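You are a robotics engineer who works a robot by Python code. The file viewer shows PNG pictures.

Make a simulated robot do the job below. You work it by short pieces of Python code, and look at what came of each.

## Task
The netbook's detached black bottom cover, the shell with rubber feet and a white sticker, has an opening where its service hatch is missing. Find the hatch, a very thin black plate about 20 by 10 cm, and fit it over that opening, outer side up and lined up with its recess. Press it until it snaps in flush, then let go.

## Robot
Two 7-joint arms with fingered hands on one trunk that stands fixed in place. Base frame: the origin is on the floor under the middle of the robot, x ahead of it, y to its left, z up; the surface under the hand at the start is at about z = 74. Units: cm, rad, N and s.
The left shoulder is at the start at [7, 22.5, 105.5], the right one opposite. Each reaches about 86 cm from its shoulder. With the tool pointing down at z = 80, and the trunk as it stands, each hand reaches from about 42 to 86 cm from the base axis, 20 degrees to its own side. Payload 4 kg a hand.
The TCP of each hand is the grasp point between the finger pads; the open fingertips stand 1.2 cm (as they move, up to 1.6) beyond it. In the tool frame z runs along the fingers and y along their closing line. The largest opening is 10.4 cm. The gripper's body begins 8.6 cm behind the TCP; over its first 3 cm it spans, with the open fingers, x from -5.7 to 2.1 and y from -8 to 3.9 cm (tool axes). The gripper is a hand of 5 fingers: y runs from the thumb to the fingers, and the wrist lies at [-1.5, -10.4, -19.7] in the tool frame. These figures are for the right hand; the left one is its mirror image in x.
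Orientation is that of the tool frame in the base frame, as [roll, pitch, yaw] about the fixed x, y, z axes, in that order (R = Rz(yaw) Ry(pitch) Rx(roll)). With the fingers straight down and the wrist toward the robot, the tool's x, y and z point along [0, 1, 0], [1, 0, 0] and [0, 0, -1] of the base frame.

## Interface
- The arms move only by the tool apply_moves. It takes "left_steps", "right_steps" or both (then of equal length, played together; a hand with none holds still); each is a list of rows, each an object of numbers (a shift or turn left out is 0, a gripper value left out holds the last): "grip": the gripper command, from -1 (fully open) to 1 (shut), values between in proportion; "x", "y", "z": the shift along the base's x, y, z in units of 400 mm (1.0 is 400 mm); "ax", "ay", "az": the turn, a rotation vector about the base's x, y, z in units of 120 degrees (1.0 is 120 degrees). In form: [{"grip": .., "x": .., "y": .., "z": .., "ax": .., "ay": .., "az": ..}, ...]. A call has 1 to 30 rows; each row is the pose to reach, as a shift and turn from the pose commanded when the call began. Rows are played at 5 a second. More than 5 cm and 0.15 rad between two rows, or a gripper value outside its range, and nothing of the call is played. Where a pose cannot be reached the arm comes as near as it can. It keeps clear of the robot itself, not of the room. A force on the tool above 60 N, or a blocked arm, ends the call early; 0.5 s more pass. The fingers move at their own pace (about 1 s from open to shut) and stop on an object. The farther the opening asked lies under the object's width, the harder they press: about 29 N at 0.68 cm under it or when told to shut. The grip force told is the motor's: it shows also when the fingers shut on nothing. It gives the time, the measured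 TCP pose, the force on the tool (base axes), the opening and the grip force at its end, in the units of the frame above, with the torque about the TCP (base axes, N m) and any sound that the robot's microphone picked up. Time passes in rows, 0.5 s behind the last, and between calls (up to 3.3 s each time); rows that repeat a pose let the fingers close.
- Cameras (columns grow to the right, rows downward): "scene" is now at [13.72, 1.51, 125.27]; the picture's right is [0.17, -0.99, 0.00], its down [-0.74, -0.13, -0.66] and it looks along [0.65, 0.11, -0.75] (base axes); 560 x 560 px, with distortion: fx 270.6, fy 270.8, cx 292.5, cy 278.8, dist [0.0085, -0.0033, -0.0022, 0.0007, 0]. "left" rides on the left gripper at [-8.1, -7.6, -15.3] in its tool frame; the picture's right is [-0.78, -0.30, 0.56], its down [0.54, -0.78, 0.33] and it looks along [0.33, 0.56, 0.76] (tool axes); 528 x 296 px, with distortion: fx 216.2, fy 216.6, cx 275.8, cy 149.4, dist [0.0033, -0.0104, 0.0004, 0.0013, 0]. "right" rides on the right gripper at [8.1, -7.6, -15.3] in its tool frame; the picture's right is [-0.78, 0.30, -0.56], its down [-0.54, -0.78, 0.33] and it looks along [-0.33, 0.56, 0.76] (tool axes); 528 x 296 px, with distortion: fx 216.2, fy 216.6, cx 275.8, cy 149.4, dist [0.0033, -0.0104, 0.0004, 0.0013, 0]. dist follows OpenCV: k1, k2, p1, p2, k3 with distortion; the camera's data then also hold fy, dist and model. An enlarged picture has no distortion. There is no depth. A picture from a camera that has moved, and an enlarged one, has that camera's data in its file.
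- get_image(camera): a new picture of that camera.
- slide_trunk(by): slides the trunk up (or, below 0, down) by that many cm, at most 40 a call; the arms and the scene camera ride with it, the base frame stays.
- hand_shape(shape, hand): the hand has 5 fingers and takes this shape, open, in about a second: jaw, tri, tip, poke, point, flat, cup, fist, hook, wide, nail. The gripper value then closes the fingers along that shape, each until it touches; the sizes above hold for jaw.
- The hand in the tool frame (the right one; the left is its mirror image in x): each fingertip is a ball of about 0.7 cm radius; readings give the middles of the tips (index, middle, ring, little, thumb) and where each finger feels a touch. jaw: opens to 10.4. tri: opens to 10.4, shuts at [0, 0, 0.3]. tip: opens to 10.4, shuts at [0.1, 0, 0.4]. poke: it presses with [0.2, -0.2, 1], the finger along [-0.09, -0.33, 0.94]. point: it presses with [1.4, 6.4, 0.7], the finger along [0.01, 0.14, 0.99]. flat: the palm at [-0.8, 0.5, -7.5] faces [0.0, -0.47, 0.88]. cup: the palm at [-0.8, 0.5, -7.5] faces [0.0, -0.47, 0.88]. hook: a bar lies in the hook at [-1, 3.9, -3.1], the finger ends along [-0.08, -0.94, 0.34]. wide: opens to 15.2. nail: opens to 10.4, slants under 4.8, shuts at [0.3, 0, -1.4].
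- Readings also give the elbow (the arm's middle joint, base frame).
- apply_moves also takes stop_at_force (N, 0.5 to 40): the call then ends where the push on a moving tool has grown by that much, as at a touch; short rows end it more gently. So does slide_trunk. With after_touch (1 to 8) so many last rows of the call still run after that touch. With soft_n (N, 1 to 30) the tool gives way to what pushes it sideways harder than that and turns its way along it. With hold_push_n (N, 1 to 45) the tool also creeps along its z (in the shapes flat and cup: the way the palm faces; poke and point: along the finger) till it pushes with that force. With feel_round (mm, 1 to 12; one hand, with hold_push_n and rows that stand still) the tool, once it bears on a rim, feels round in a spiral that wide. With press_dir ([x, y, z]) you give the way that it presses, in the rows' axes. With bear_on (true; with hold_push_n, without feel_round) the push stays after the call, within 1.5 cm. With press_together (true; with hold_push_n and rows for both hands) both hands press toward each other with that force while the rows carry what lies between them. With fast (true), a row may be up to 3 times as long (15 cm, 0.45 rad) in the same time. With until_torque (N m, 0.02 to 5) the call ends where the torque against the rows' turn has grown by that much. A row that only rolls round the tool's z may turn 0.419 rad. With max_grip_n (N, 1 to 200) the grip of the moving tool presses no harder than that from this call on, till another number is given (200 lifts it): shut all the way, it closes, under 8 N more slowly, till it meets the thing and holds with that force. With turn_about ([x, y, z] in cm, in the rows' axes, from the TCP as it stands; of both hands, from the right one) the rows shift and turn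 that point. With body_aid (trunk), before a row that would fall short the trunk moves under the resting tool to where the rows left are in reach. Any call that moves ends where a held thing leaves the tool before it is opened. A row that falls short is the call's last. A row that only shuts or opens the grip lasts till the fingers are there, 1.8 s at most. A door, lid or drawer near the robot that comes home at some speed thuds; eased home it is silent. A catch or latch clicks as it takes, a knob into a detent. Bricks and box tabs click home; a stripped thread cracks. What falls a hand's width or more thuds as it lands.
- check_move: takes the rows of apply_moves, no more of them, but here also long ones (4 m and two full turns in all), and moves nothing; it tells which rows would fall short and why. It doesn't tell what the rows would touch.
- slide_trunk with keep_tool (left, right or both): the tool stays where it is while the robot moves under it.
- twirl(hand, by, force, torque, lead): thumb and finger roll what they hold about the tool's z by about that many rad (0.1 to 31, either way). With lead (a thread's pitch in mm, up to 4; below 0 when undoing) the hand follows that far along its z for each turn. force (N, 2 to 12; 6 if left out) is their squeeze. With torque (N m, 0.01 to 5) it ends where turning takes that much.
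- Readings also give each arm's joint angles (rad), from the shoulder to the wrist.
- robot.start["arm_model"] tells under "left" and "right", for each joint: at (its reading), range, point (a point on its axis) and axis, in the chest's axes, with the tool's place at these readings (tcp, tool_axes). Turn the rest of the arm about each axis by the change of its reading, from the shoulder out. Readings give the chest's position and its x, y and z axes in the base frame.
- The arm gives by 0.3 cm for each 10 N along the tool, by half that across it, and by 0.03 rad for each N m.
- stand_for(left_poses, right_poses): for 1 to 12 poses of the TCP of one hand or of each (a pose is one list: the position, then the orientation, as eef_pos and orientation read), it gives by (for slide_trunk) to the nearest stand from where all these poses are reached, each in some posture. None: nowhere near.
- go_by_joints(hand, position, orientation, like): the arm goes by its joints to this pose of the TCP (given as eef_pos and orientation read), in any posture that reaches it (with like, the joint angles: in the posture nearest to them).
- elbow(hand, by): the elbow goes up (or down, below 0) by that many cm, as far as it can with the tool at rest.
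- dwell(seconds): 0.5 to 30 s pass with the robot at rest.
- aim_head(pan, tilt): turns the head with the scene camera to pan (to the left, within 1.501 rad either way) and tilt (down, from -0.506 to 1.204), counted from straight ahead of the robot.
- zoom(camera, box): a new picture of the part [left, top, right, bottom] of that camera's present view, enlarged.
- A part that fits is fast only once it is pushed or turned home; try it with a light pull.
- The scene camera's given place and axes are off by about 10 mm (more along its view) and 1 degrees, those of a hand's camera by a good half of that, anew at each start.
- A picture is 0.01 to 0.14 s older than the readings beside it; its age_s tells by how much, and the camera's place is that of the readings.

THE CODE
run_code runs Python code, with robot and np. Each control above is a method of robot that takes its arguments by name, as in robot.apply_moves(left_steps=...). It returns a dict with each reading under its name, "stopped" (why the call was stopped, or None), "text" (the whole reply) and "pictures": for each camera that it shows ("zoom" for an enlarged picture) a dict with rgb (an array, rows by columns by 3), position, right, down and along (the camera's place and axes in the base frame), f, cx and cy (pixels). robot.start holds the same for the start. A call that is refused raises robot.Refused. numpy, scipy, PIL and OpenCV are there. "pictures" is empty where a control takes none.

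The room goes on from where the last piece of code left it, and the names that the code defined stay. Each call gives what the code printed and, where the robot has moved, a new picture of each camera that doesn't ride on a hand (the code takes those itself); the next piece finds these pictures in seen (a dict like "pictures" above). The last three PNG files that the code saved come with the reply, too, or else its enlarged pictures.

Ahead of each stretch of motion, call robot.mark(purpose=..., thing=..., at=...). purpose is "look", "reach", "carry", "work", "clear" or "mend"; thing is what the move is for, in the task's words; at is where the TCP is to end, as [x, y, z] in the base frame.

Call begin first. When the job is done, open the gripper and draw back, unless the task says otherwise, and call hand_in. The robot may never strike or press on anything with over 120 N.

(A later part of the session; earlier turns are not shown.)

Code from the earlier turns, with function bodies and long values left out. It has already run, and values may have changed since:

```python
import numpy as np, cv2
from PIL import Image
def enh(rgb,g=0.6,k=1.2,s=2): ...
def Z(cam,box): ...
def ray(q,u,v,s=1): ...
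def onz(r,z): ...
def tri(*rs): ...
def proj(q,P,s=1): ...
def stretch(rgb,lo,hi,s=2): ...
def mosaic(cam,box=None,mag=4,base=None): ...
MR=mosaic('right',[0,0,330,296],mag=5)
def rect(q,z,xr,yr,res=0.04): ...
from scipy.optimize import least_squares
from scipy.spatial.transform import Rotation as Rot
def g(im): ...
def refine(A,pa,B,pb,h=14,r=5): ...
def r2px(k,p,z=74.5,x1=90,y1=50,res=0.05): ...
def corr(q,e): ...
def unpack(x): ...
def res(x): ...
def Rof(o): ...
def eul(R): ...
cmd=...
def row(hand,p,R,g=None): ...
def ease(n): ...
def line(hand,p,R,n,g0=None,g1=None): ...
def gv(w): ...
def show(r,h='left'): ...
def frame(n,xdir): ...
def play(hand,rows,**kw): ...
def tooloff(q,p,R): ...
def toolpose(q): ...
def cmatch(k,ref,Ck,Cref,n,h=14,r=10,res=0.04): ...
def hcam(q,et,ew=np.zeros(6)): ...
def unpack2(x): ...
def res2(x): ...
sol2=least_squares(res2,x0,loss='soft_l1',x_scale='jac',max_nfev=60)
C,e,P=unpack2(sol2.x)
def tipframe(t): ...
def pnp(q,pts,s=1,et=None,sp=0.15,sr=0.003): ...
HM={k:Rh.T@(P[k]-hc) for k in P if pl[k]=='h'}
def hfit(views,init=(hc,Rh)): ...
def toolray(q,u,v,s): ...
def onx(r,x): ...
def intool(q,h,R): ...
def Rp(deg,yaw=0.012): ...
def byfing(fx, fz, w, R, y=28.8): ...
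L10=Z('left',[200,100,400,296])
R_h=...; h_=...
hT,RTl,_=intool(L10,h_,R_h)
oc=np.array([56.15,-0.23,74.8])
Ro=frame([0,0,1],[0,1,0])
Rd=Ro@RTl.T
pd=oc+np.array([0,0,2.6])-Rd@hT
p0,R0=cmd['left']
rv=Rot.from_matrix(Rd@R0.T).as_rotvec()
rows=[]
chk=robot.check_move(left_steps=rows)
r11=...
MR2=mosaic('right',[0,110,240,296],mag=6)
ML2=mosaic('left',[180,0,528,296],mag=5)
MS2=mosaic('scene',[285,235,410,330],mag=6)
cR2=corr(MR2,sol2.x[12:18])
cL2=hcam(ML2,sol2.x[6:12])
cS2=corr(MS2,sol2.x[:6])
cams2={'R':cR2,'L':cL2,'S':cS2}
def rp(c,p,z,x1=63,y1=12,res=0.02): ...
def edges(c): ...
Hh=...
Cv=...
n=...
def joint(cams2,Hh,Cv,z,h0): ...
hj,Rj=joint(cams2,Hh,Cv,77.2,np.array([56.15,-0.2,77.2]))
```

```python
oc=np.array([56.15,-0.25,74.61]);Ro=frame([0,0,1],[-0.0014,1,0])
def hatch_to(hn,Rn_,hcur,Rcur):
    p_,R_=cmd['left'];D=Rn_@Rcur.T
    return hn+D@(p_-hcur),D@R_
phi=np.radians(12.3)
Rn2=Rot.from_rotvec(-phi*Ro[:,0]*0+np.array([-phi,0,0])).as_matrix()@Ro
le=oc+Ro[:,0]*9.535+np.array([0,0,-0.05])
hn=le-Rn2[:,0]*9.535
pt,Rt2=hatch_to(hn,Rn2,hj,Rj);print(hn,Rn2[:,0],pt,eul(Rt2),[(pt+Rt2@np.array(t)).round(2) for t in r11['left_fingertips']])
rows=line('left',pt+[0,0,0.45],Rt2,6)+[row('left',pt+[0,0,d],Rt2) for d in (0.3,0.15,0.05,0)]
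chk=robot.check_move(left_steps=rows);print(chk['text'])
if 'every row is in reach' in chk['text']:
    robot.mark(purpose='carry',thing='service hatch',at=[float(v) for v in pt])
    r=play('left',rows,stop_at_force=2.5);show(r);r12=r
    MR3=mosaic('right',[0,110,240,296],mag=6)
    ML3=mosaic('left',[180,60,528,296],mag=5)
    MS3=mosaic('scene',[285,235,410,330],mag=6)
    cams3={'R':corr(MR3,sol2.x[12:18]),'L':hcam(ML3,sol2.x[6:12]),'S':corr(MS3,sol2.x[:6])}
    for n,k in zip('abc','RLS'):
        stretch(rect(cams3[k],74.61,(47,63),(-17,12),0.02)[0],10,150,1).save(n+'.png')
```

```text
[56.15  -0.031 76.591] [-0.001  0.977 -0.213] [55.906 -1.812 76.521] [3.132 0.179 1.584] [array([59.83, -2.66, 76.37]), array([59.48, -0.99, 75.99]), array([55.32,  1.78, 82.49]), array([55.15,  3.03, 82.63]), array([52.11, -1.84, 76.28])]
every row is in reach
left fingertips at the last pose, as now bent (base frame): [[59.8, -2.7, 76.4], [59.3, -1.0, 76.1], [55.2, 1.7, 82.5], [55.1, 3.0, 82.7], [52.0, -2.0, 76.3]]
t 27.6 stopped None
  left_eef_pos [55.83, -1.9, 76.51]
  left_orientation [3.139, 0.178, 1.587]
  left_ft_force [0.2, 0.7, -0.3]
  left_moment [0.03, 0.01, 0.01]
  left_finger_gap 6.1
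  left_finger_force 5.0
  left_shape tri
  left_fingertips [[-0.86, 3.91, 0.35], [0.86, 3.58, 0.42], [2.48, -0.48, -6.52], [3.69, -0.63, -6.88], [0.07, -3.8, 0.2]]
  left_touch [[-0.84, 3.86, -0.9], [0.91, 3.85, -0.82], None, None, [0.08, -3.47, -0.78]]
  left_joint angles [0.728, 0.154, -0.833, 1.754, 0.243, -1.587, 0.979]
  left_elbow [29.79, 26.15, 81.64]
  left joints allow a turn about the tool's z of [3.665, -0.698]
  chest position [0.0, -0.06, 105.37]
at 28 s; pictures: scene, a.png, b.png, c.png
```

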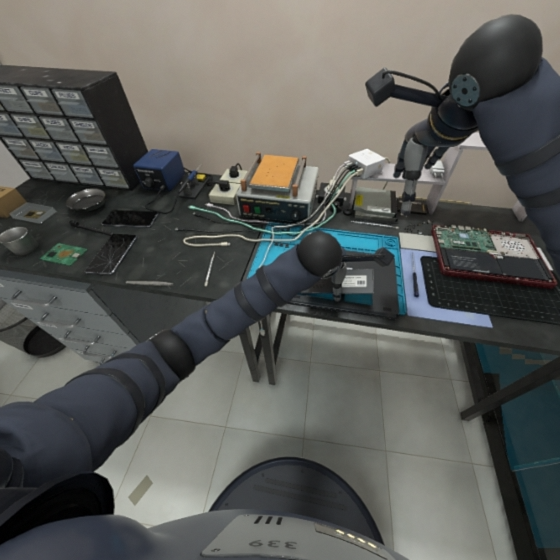

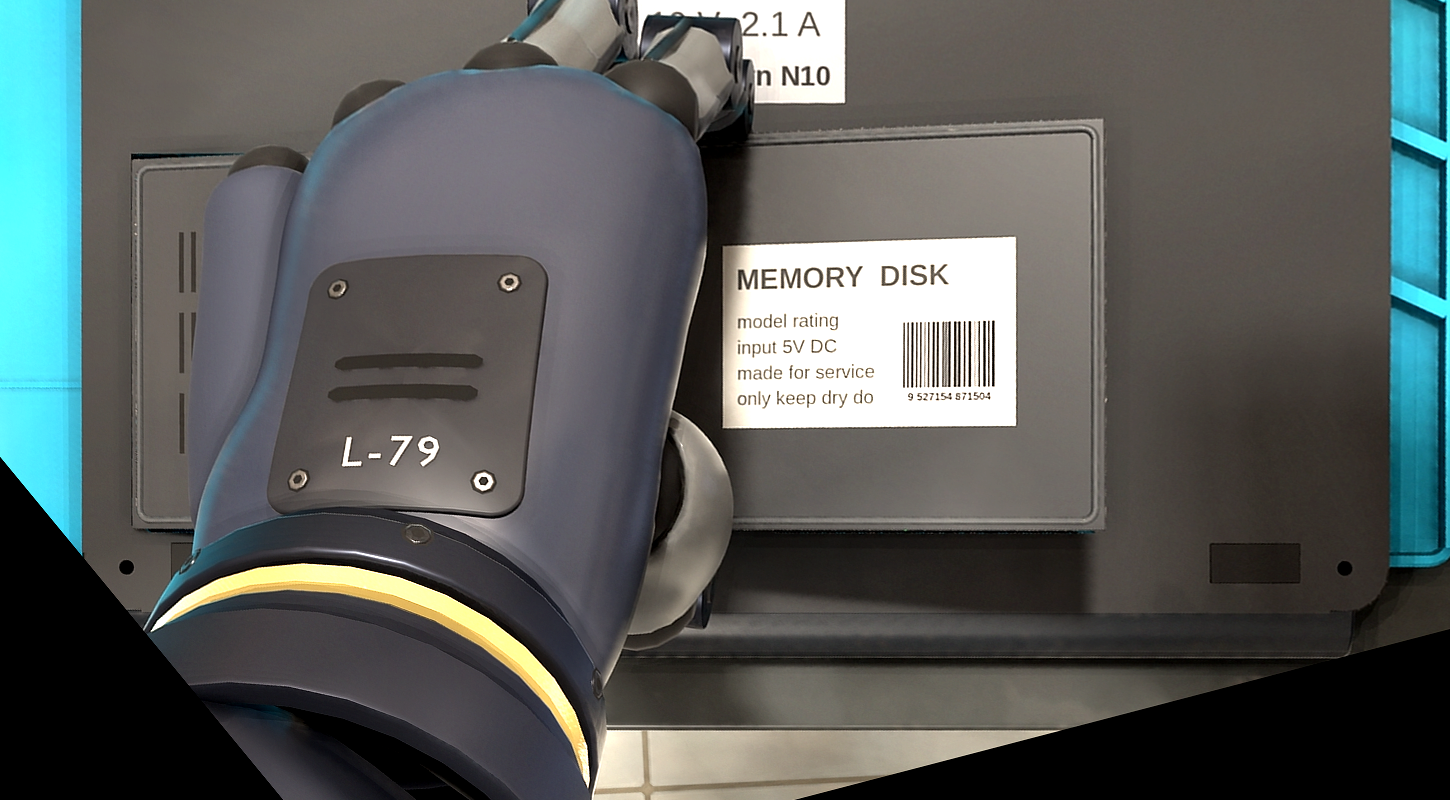

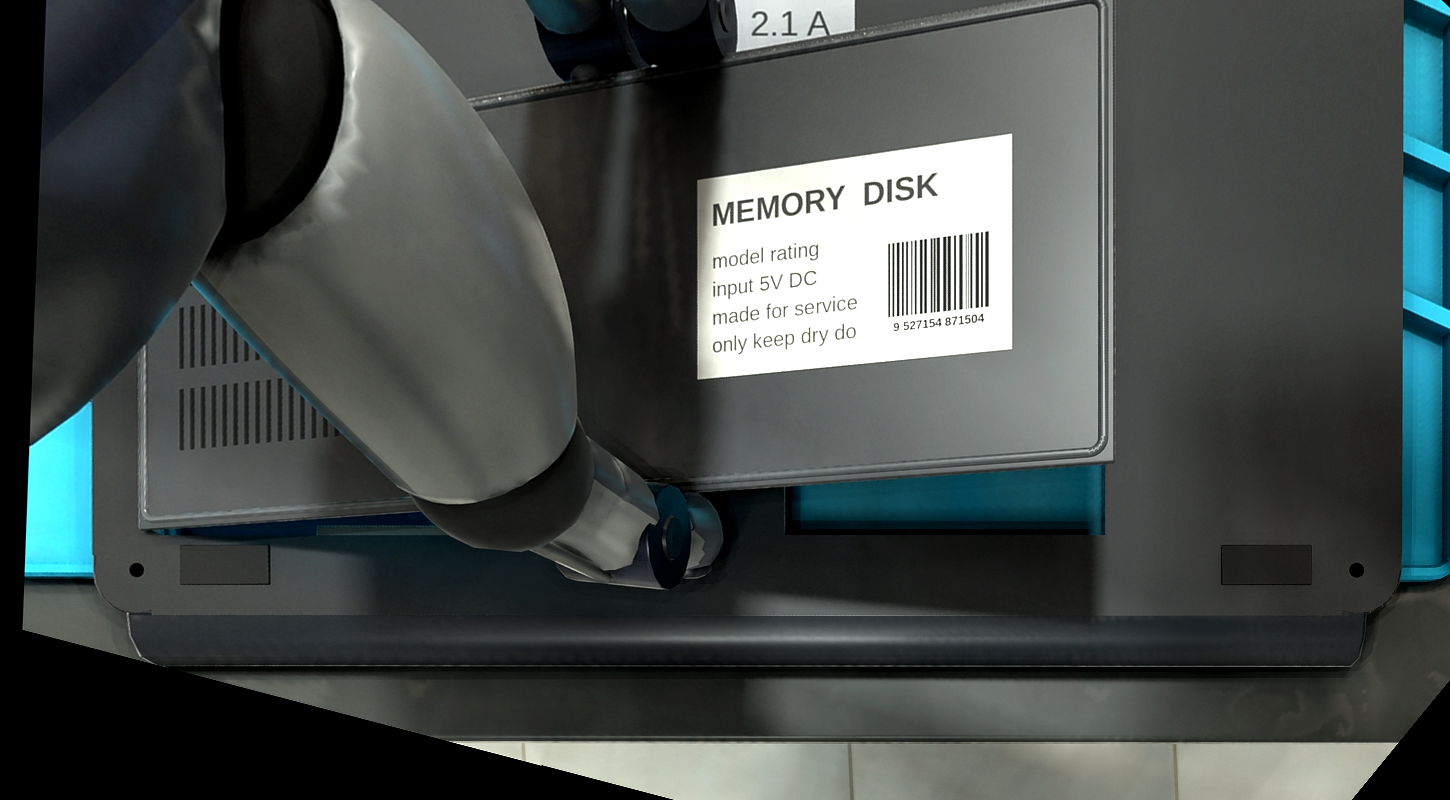

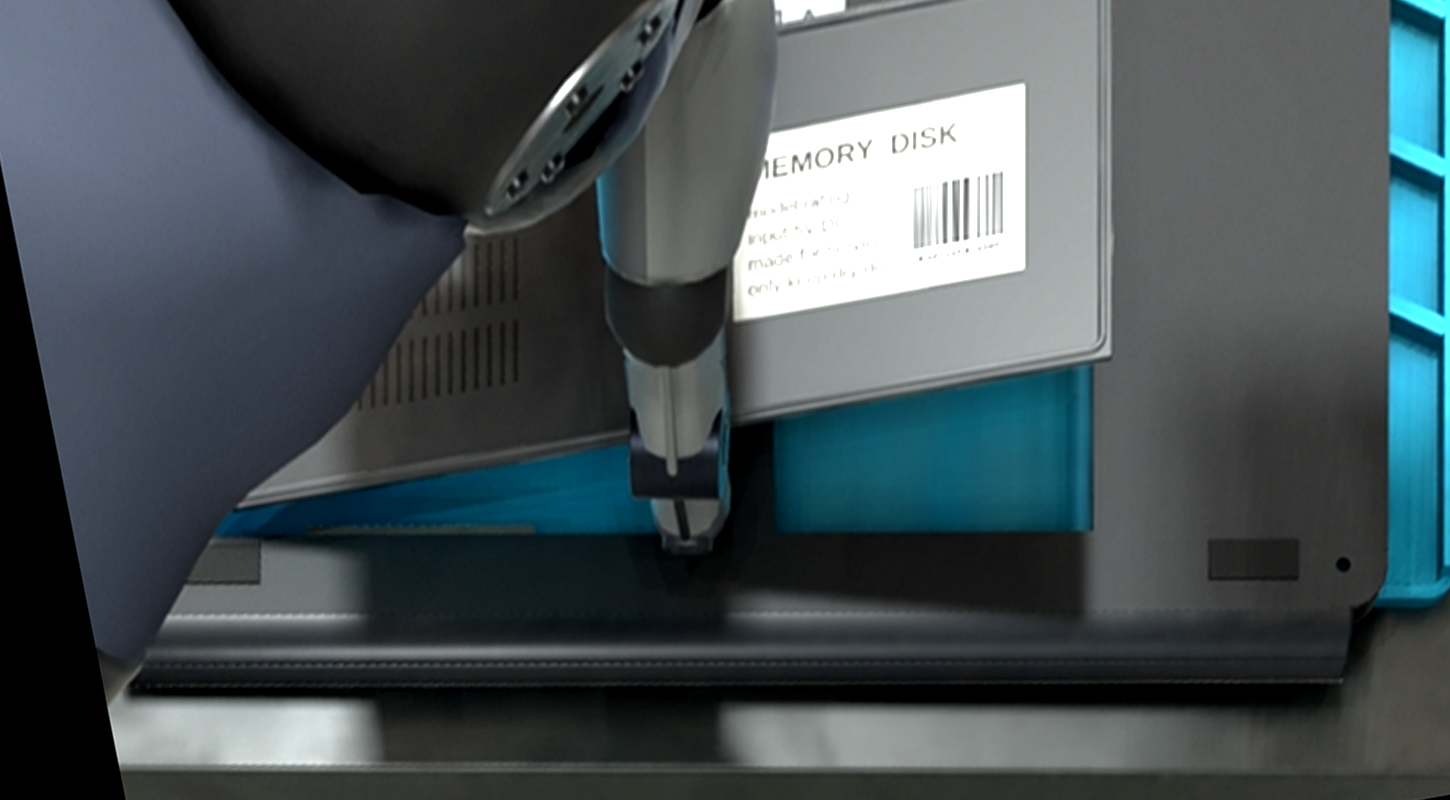

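```python
a=np.array(stretch(rect(cams3['R'],74.61,(51,61),(6.5,11),0.01)[0],5,110,1));b=np.array(stretch(rect(cams3['L'],74.61,(51,61),(6.5,11),0.01)[0],5,110,1));c=np.array(stretch(rect(C['R'],74.61,(51,61),(6.5,11),0.01)[0],5,110,1))
Image.fromarray(np.hstack([a,b,c])).save('a.png')
# has the hatch turned in the grip? same camera, same zoom as before
L12=Z('left',[200,100,400,296])
A=g(L10['rgb']);B=g(L12['rgb'])
for n,p in dict(l1=(695,251),l2=(934,93),l3=(1024,247),l4=(751,409),v4=(356,656),bar=(925,225)).items():
    p=np.array(p)/3;q_,c_=refine(A,p,B,p,h=7,r=5);print(n,(q_-p).round(2),round(float(c_),2))
def rp2(c,p,z): return rp(c,p,z)
Hh={'R':dict(TL=(133,160),TR=(1104,119),BR=(1106,528),BL=(132,527),l1=(723,246),l2=(1016,236),l3=(1016,426),l4=(723,428)),
'L':dict(BR=(1113,461),BL=(139,528),l1=(697,180),l2=(1012,134),l3=(1012,349),l4=(697,380)),
'S':dict(BR=(1112,357),l2=(1025,83),l3=(1025,270),l4=(735,321))}
Cv={'R':dict(c2=(126,567),c4=(1344,568),k3=(845,102)),'L':dict(c2=(136,570),c4=(1356,570),wg=(1104,534)),'S':dict(c4=(1343,565),wg=(1092,530))}
hj3,Rj3=joint(cams3,Hh,Cv,74.61,hn);print({k:(hj3+Rj3@HM[k]).round(2) for k in('TL','BL','TR','BR')})
```

```text
left [200, 100, 400, 296] (296, 528, 3) 326.8 227.5 74.5
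l1 [-0.14 -0.38] 1.0
l2 [ 0.02 -0.19] 1.0
l3 [-0.15 -0.23] 1.0
l4 [-0.14 -0.31] 1.0
v4 [-0.06 -1.03] 0.98
bar [ 0.07 -0.23] 0.99
cost 11.664953018420906 center [56.14   0.033 76.704] rot deg [-12.294   0.189  -0.078] size 19.04335578017535 7.3333767980765385
{'TL': array([59.8 ,  9.32, 74.67]), 'BL': array([52.47,  9.33, 74.69]), 'TR': array([59.81, -9.27, 78.72]), 'BR': array([52.48, -9.26, 78.74])}
at 28 s; pictures: a.png
```

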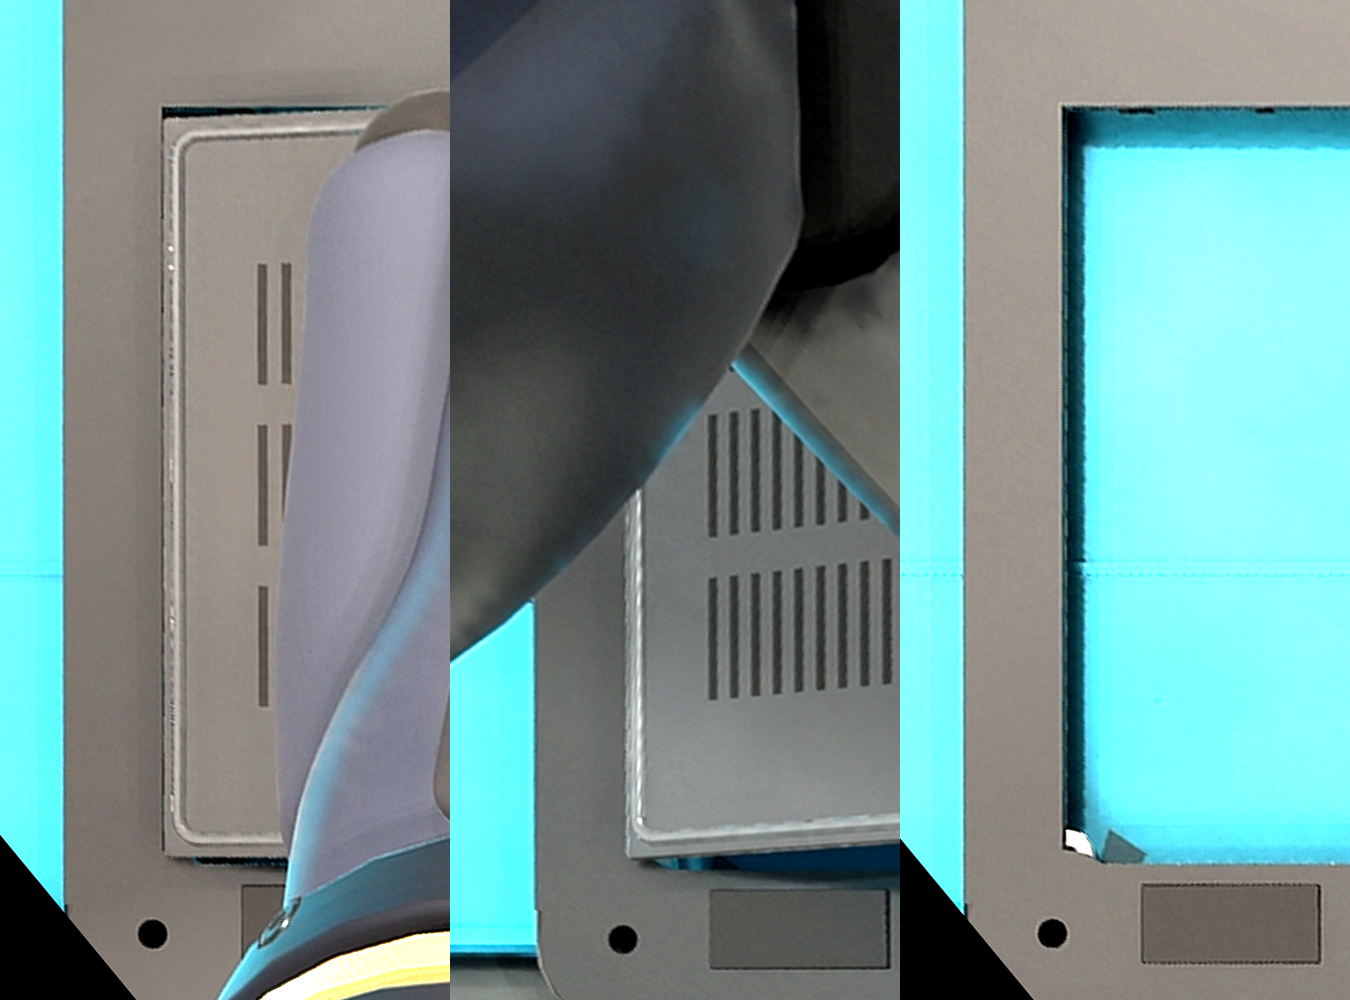

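```python
p_,R_=cmd['left']
piv=p_+((hj3+Rj3[:,0]*9.53)-hj3)+R_@hT
def hinge(deg,dx):
    D=Rot.from_rotvec([np.radians(deg),0,0]).as_matrix();return piv+D@(p_-piv)+np.array([dx,-0.02,0]),D@R_
seq=[(0.6,0,None),(1.2,0.0,None),(1.5,0.05,None),(1.5,0.12,6.45),(1.5,0.19,6.8),(1.5,0.24,7.15),(1.5,0.24,7.5),(1.5,0.24,7.85),(1.5,0.24,8.25),(1.5,0.24,8.7)]
rows=[row('left',*hinge(a,dx),None if w is None else gv(w)) for a,dx,w in seq]
pe,_=hinge(1.5,0.24);print(piv,pe)
robot.mark(purpose='carry',thing='service hatch',at=[float(v) for v in pe])
r=play('left',rows);show(r);r13=r;print(r['text'][-300:])
def look(tag=''):
    MRx=mosaic('right',[0,110,240,296],mag=6);MLx=mosaic('left',[180,60,528,296],mag=5);MSx=mosaic('scene',[285,235,410,330],mag=6)
    cm={'R':corr(MRx,sol2.x[12:18]),'L':hcam(MLx,sol2.x[6:12]),'S':corr(MSx,sol2.x[:6])}
    for n,k in zip('abc','RLS'): stretch(rect(cm[k],74.61,(47,63),(-17,12),0.02)[0],10,150,1).save(n+'.png')
    return cm
cams4=look()
```

```text
[56.272  9.178 74.863] [56.146 -1.871 76.233]
t 30.7 stopped None
  left_eef_pos [56.14, -1.88, 76.29]
  left_orientation [3.135, 0.151, 1.587]
  left_ft_force [-0.4, -0.4, 1.1]
  left_mean force [-0.47, -0.08, 1.31]
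  left_moment [0.0, -0.03, -0.03]
  left_finger_gap 8.87
  left_finger_force 0.1
  left_shape tri
  left_fingertips [[-0.84, 5.11, 0.45], [0.95, 5.42, 0.33], [2.59, -0.8, -5.42], [3.6, -0.9, -6.27], [0.06, -5.19, 0.31]]
  left_touch [None, [1.28, 5.63, 1.07], None, None, None]
  left_joint angles [0.737, 0.143, -0.848, 1.733, 0.225, -1.592, 0.974]
  left_elbow [29.95, 25.83, 81.97]
  left joints allow a turn about the tool's z of [3.142, -0.698]
  chest position [-0.02, -0.06, 105.37]
-1.873, 0.852]
right_elbow: [37.97, -33.31, 100.39]
left joints allow a turn about the tool's z of: [3.142, -0.698]
trunk travel left (down, up): [-55.0, 39.0]
chest position: [-0.02, -0.06, 105.37]
chest axes: [[1.0, 0.0, 0.0], [0.0, 1.0, 0.0001], [0.0, -0.0001, 1.0]]
head pan, tilt: [0.171, 0.848]
at 31 s; pictures: scene, a.png, b.png, c.png
```

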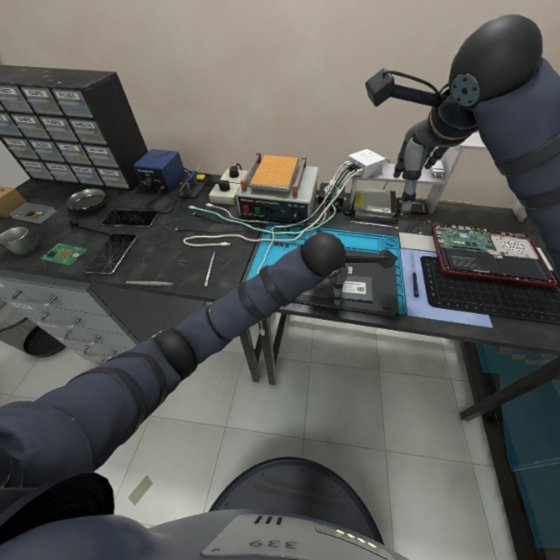

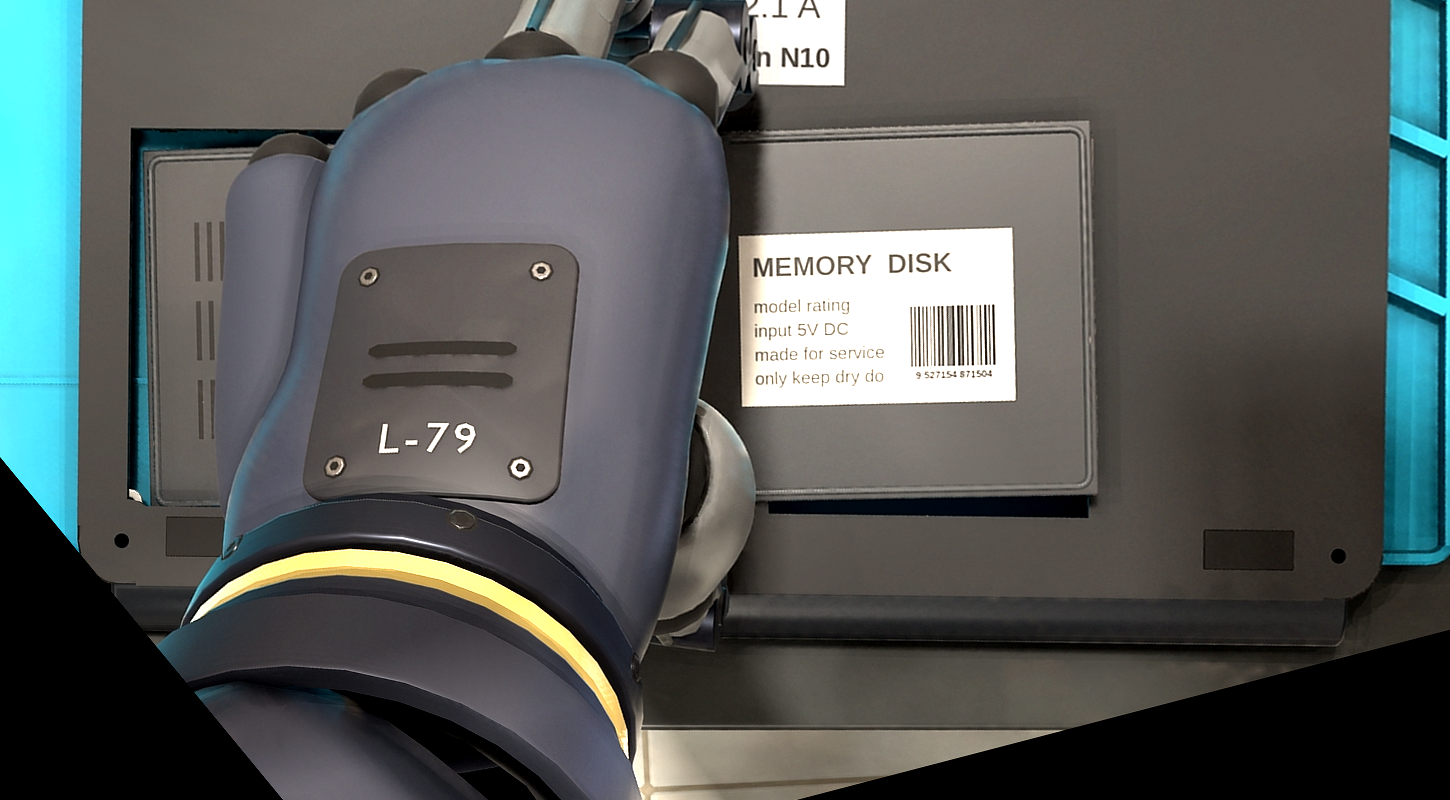

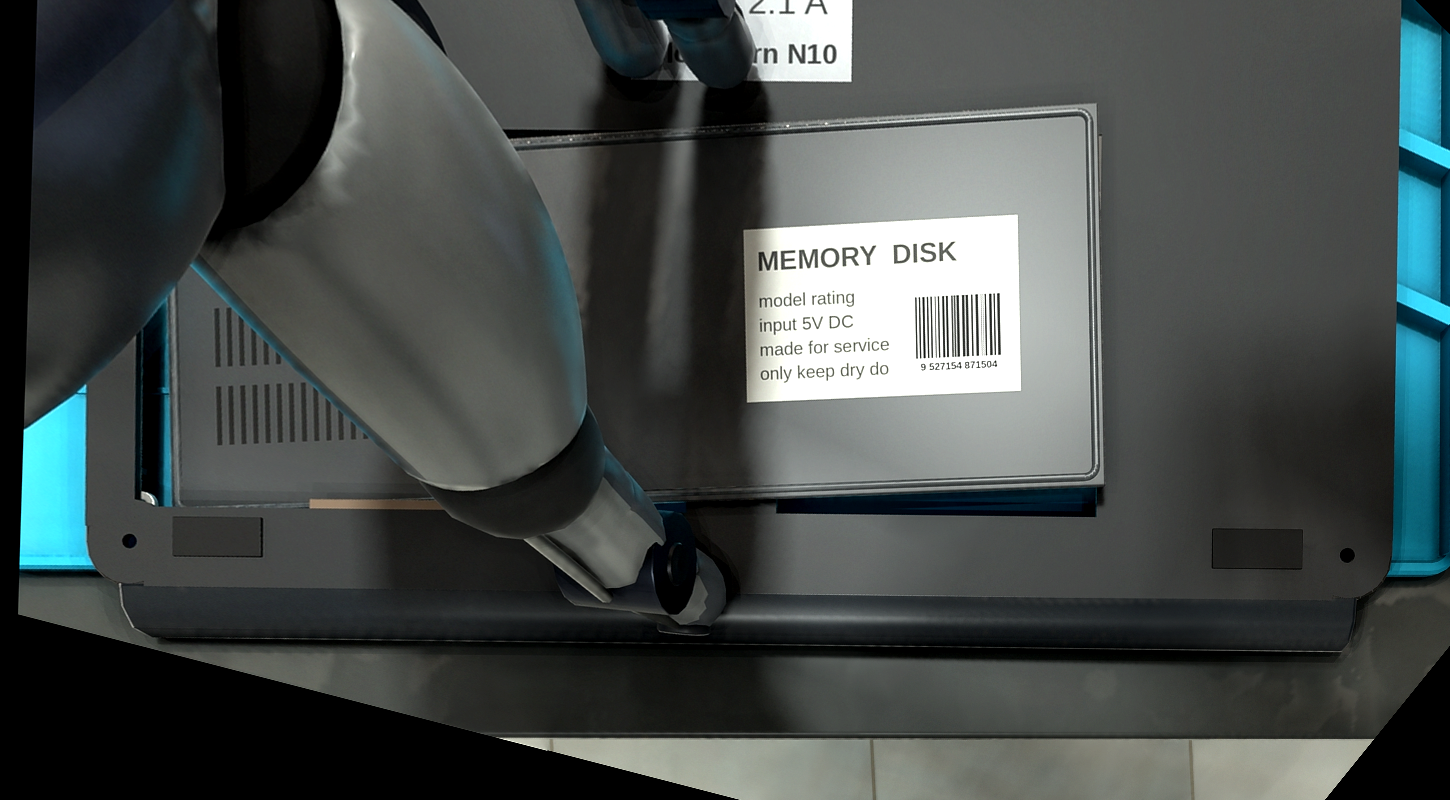

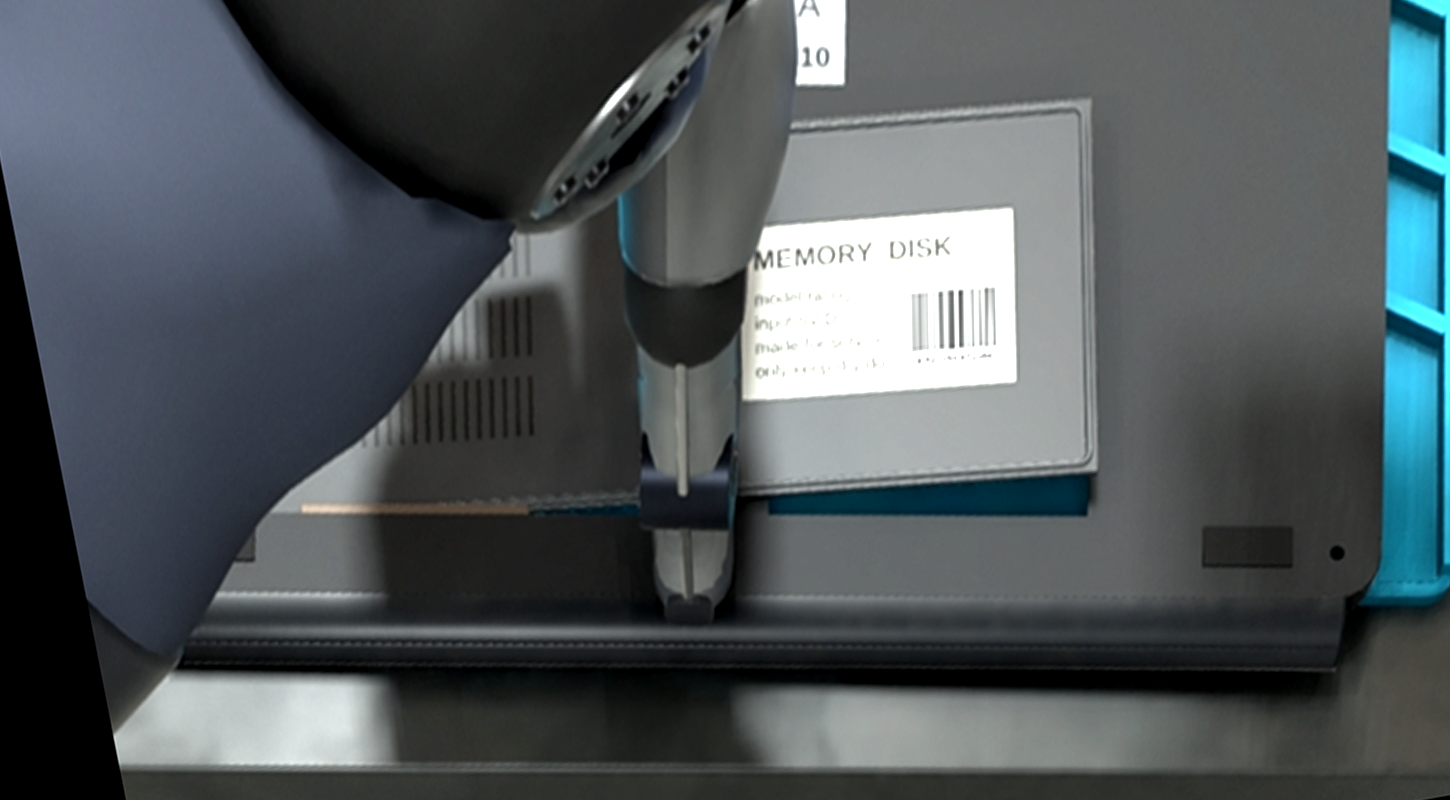

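```python
CM={k:Ro.T@(P[k]-oc) for k in ('c1','c2','c3','c4','k1','k2','k3','k4')}
CM.update(wa=np.array([9.62,3.8,0]),wg=np.array([-9.62,-3.8,0]),wf=np.array([-9.62,3.8,0]))
def joint2(cm,Hh,Cv,z=74.61,h0=oc):
    def poses(w):
        return h0+w[:3],Rot.from_rotvec(w[3:6]).as_matrix()@Ro,oc+np.array([w[6],w[7],0]),Rot.from_rotvec([0,0,w[8]]).as_matrix()@Ro
    def f(w):
        h,R,o_,Rc=poses(w);r=[]
        for i,k in enumerate(cm):
            ew=w[9+6*i:15+6*i];c=corr(cm[k],ew);sc=lambda X:np.linalg.norm(X-c['position'])/c['f']/0.025
            for n,p in Hh.get(k,{}).items():
                X=h+R@(HM[n]*1.002);r+=list((proj(c,X)-rp(cm[k],p,z))*sc(X))
            for n,p in Cv.get(k,{}).items():
                X=o_+Rc@CM[n];r+=list((proj(c,X)-rp(cm[k],p,z))*sc(X)/1.2)
            r+=list(ew[:3]/(0.15 if k=='L' else 0.04))+list(ew[3:]/(0.004 if k=='L' else 0.0007))
        return np.array(r)
    o=least_squares(f,np.zeros(9+6*len(cm)),loss='soft_l1');h,R,o_,Rc=poses(o.x)
    print('cost',round(o.cost,1),'cover',o_,'yaw',np.degrees(o.x[8]).round(2),'| hatch',h,'rot',np.degrees(o.x[3:6]))
    print('hatch in the opening (along, across, down):',Rc.T@(h-o_),'yaw',np.degrees(o.x[5]-o.x[8]).round(2),{k:(Rc.T@(h+R@HM[k]-o_)).round(2) for k in('TL','BL','TR','BR')})
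    if 'L' in cm: print('L tweak',o.x[9+6*list(cm).index('L'):][:6])
    return h,R,o_,Rc
Hh={'R':dict(TL=(143,151),TR=(1089,121),BR=(1098,494),l1=(739,235),l2=(1012,227),l3=(1016,401),l4=(743,406)),
'L':dict(TR=(1097,103),BR=(1104,485),l1=(744,229),l2=(1018,215),l3=(1021,391),l4=(747,402)),
'S':dict(TR=(1091,99),BR=(1097,472),l2=(1013,208),l3=(1016,382),l4=(744,400))}
Cv={'R':dict(c2=(121,541),c4=(1338,555),k3=(844,85),wg=(1087,517),wa=(131,128)),'L':dict(c2=(129,541),c4=(1347,555),k3=(851,82),wg=(1096,516)),'S':dict(c4=(1337,553),wg=(1087,515),k3=(845,85))}
h14,R14,oc2,Ro2=joint2(cams4,Hh,Cv)
a=np.array(stretch(rect(cams4['R'],74.61,(51,61),(6.5,11),0.01)[0],5,110,1));b=np.array(stretch(rect(cams4['L'],74.61,(51,61),(2,11),0.01)[0],5,110,1))
Image.fromarray(np.hstack([a,b])).save('a.png')
enh(robot.get_image(camera='left')['pictures']['left']['rgb'],s=3).save('b.png')
```

```text
cost 13.9 cover [56.571 -0.172 74.61 ] yaw -0.64 | hatch [56.637 -0.256 74.633] rot [-3.187  0.02   1.027]
hatch in the opening (along, across, down): [-0.084  0.067 -0.023] yaw 1.67 {'TL': array([9.51, 3.45, 0.51]), 'BL': array([ 9.31, -3.87,  0.5 ]), 'TR': array([-9.48,  4.01, -0.55]), 'BR': array([-9.68, -3.32, -0.55])}
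L tweak [ 0.039  0.077 -0.029  0.003  0.002  0.001]
at 31 s; pictures: a.png, b.png
```

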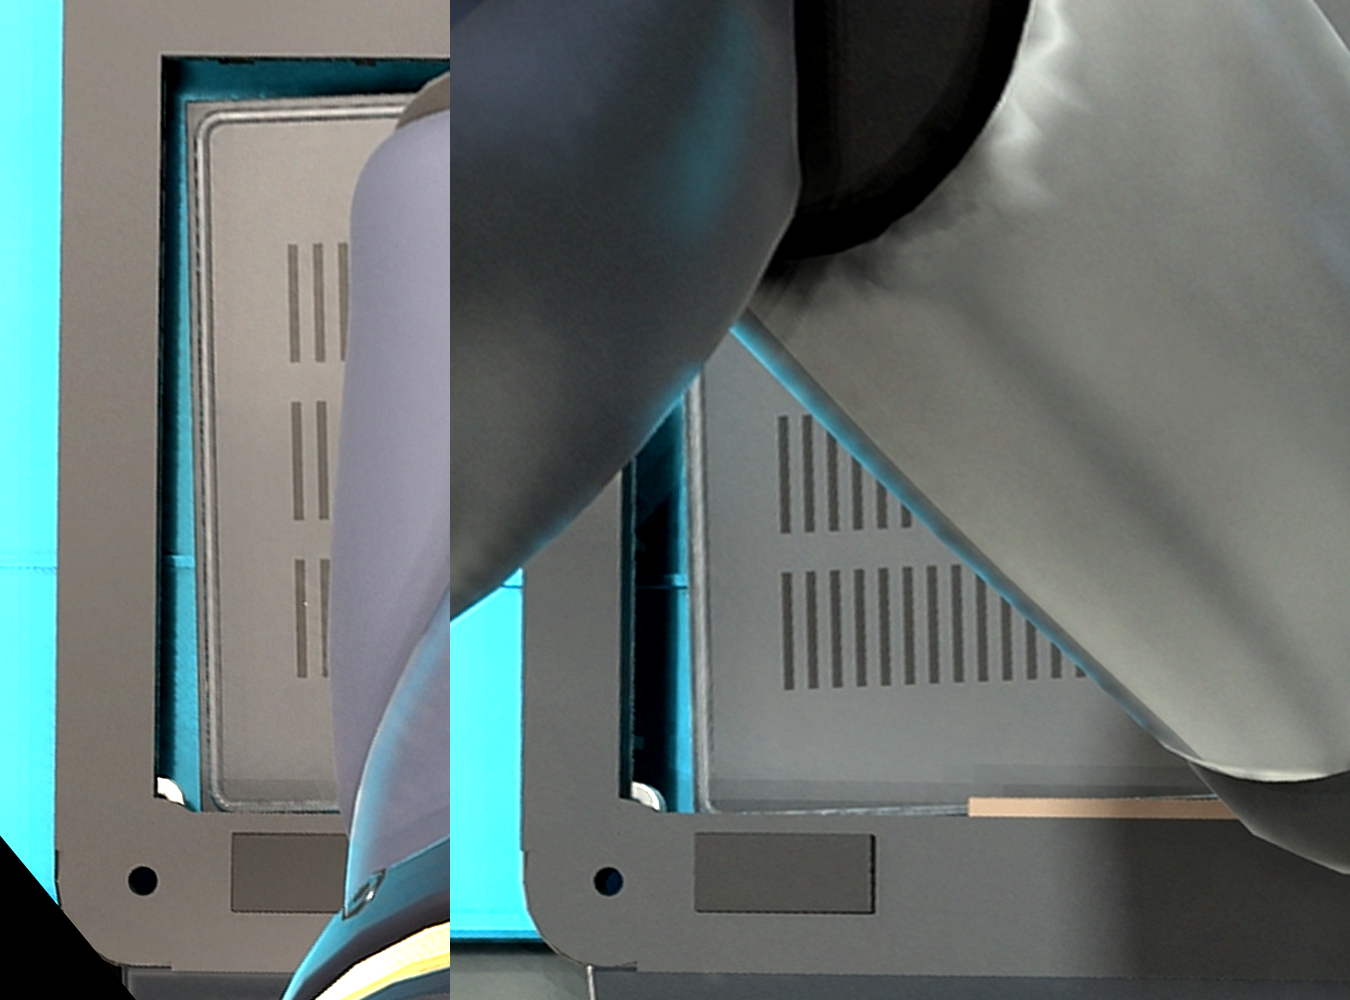

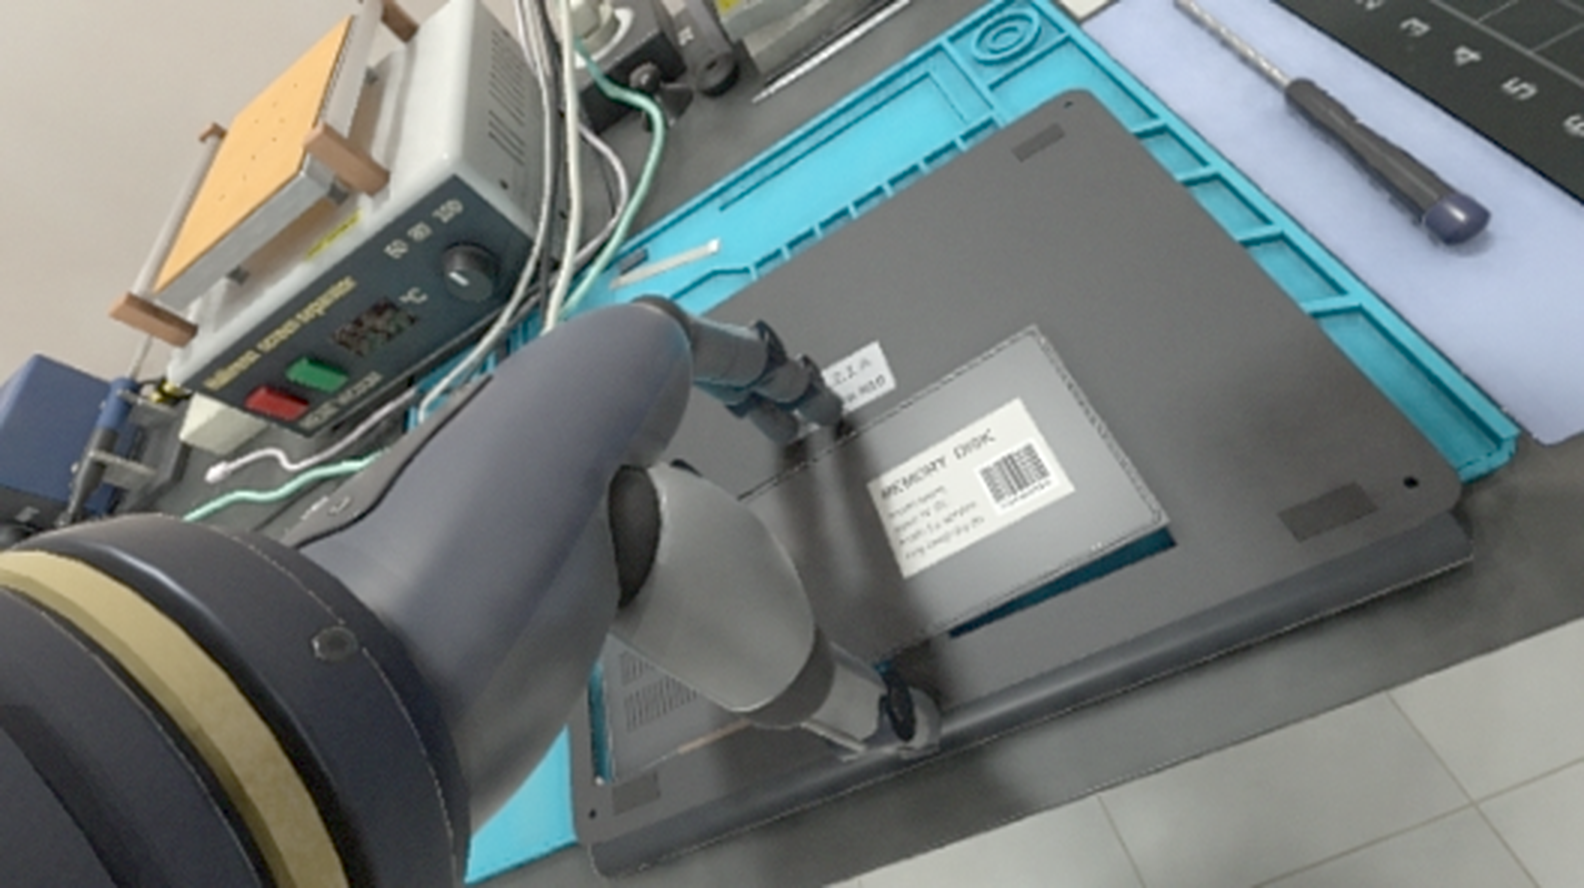

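```python
pm,Rm=np.array(r13['left_eef_pos']),Rof(r13['left_orientation'])
tc=pm+Rm@np.array(r13['left_touch'][1]);print('touch',tc)
zc_=74.88
# hand-to-picture offset in the plane, from the held hatch
off=(np.array(r12['left_eef_pos'])+Rof(r12['left_orientation'])@np.array([hT[0],0.2,-0.85]))-hj3;print('kin - world',off)
bc=oc2+Ro2@np.array([-2.42,0,0])+np.array([0.0,-0.1,0])
Rq=frame([0,0,1],[0,1,0])
pq=np.array([bc[0],bc[1],zc_+0.1+1.2+0.25]);print(pq)
p_,R_=cmd['left'];rv=Rot.from_matrix(Rq@R_.T).as_rotvec()
rows=[]
for s,dz,w in ((0,0.45,None),(0.2,0.8,8.2),(0.5,0.9,6.9),(0.8,0.8,5.4),(1,0.6,4.2),(1,0.3,3.6),(1,0,3.6)):
    rows.append(row('left',p_+(pq-p_)*s+[0,0,dz],Rot.from_rotvec(rv*s).as_matrix()@R_,None if w is None else gv(w)))
robot.mark(purpose='reach',thing='service hatch',at=[float(v) for v in pq])
r=play('left',rows,stop_at_force=4);show(r);r15=r
cams5=look()
```

```text
touch [61.758 -0.679 75.076]
kin - world [-0.14  -0.224  0.364]
[56.548 -2.692 76.43 ]
t 32.6 stopped None
  left_eef_pos [56.47, -2.75, 76.51]
  left_orientation [3.14, -0.001, 1.573]
  left_ft_force [-0.4, 0.1, 0.0]
  left_moment [0.03, 0.02, 0.0]
  left_finger_gap 3.49
  left_finger_force 0.0
  left_shape tri
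  left_fingertips [[-0.82, 2.43, 0.4], [0.95, 2.36, 0.42], [2.5, -0.6, -5.53], [3.56, -0.76, -6.28], [0.02, -2.45, 0.33]]
  left_joint angles [0.819, 0.075, -0.922, 1.639, 0.182, -1.684, 0.932]
  left_elbow [31.68, 23.45, 83.73]
  left joints allow a turn about the tool's z of [2.618, -0.698]
  chest position [0.0, -0.05, 105.38]
at 33 s; pictures: scene, a.png, b.png, c.png
```

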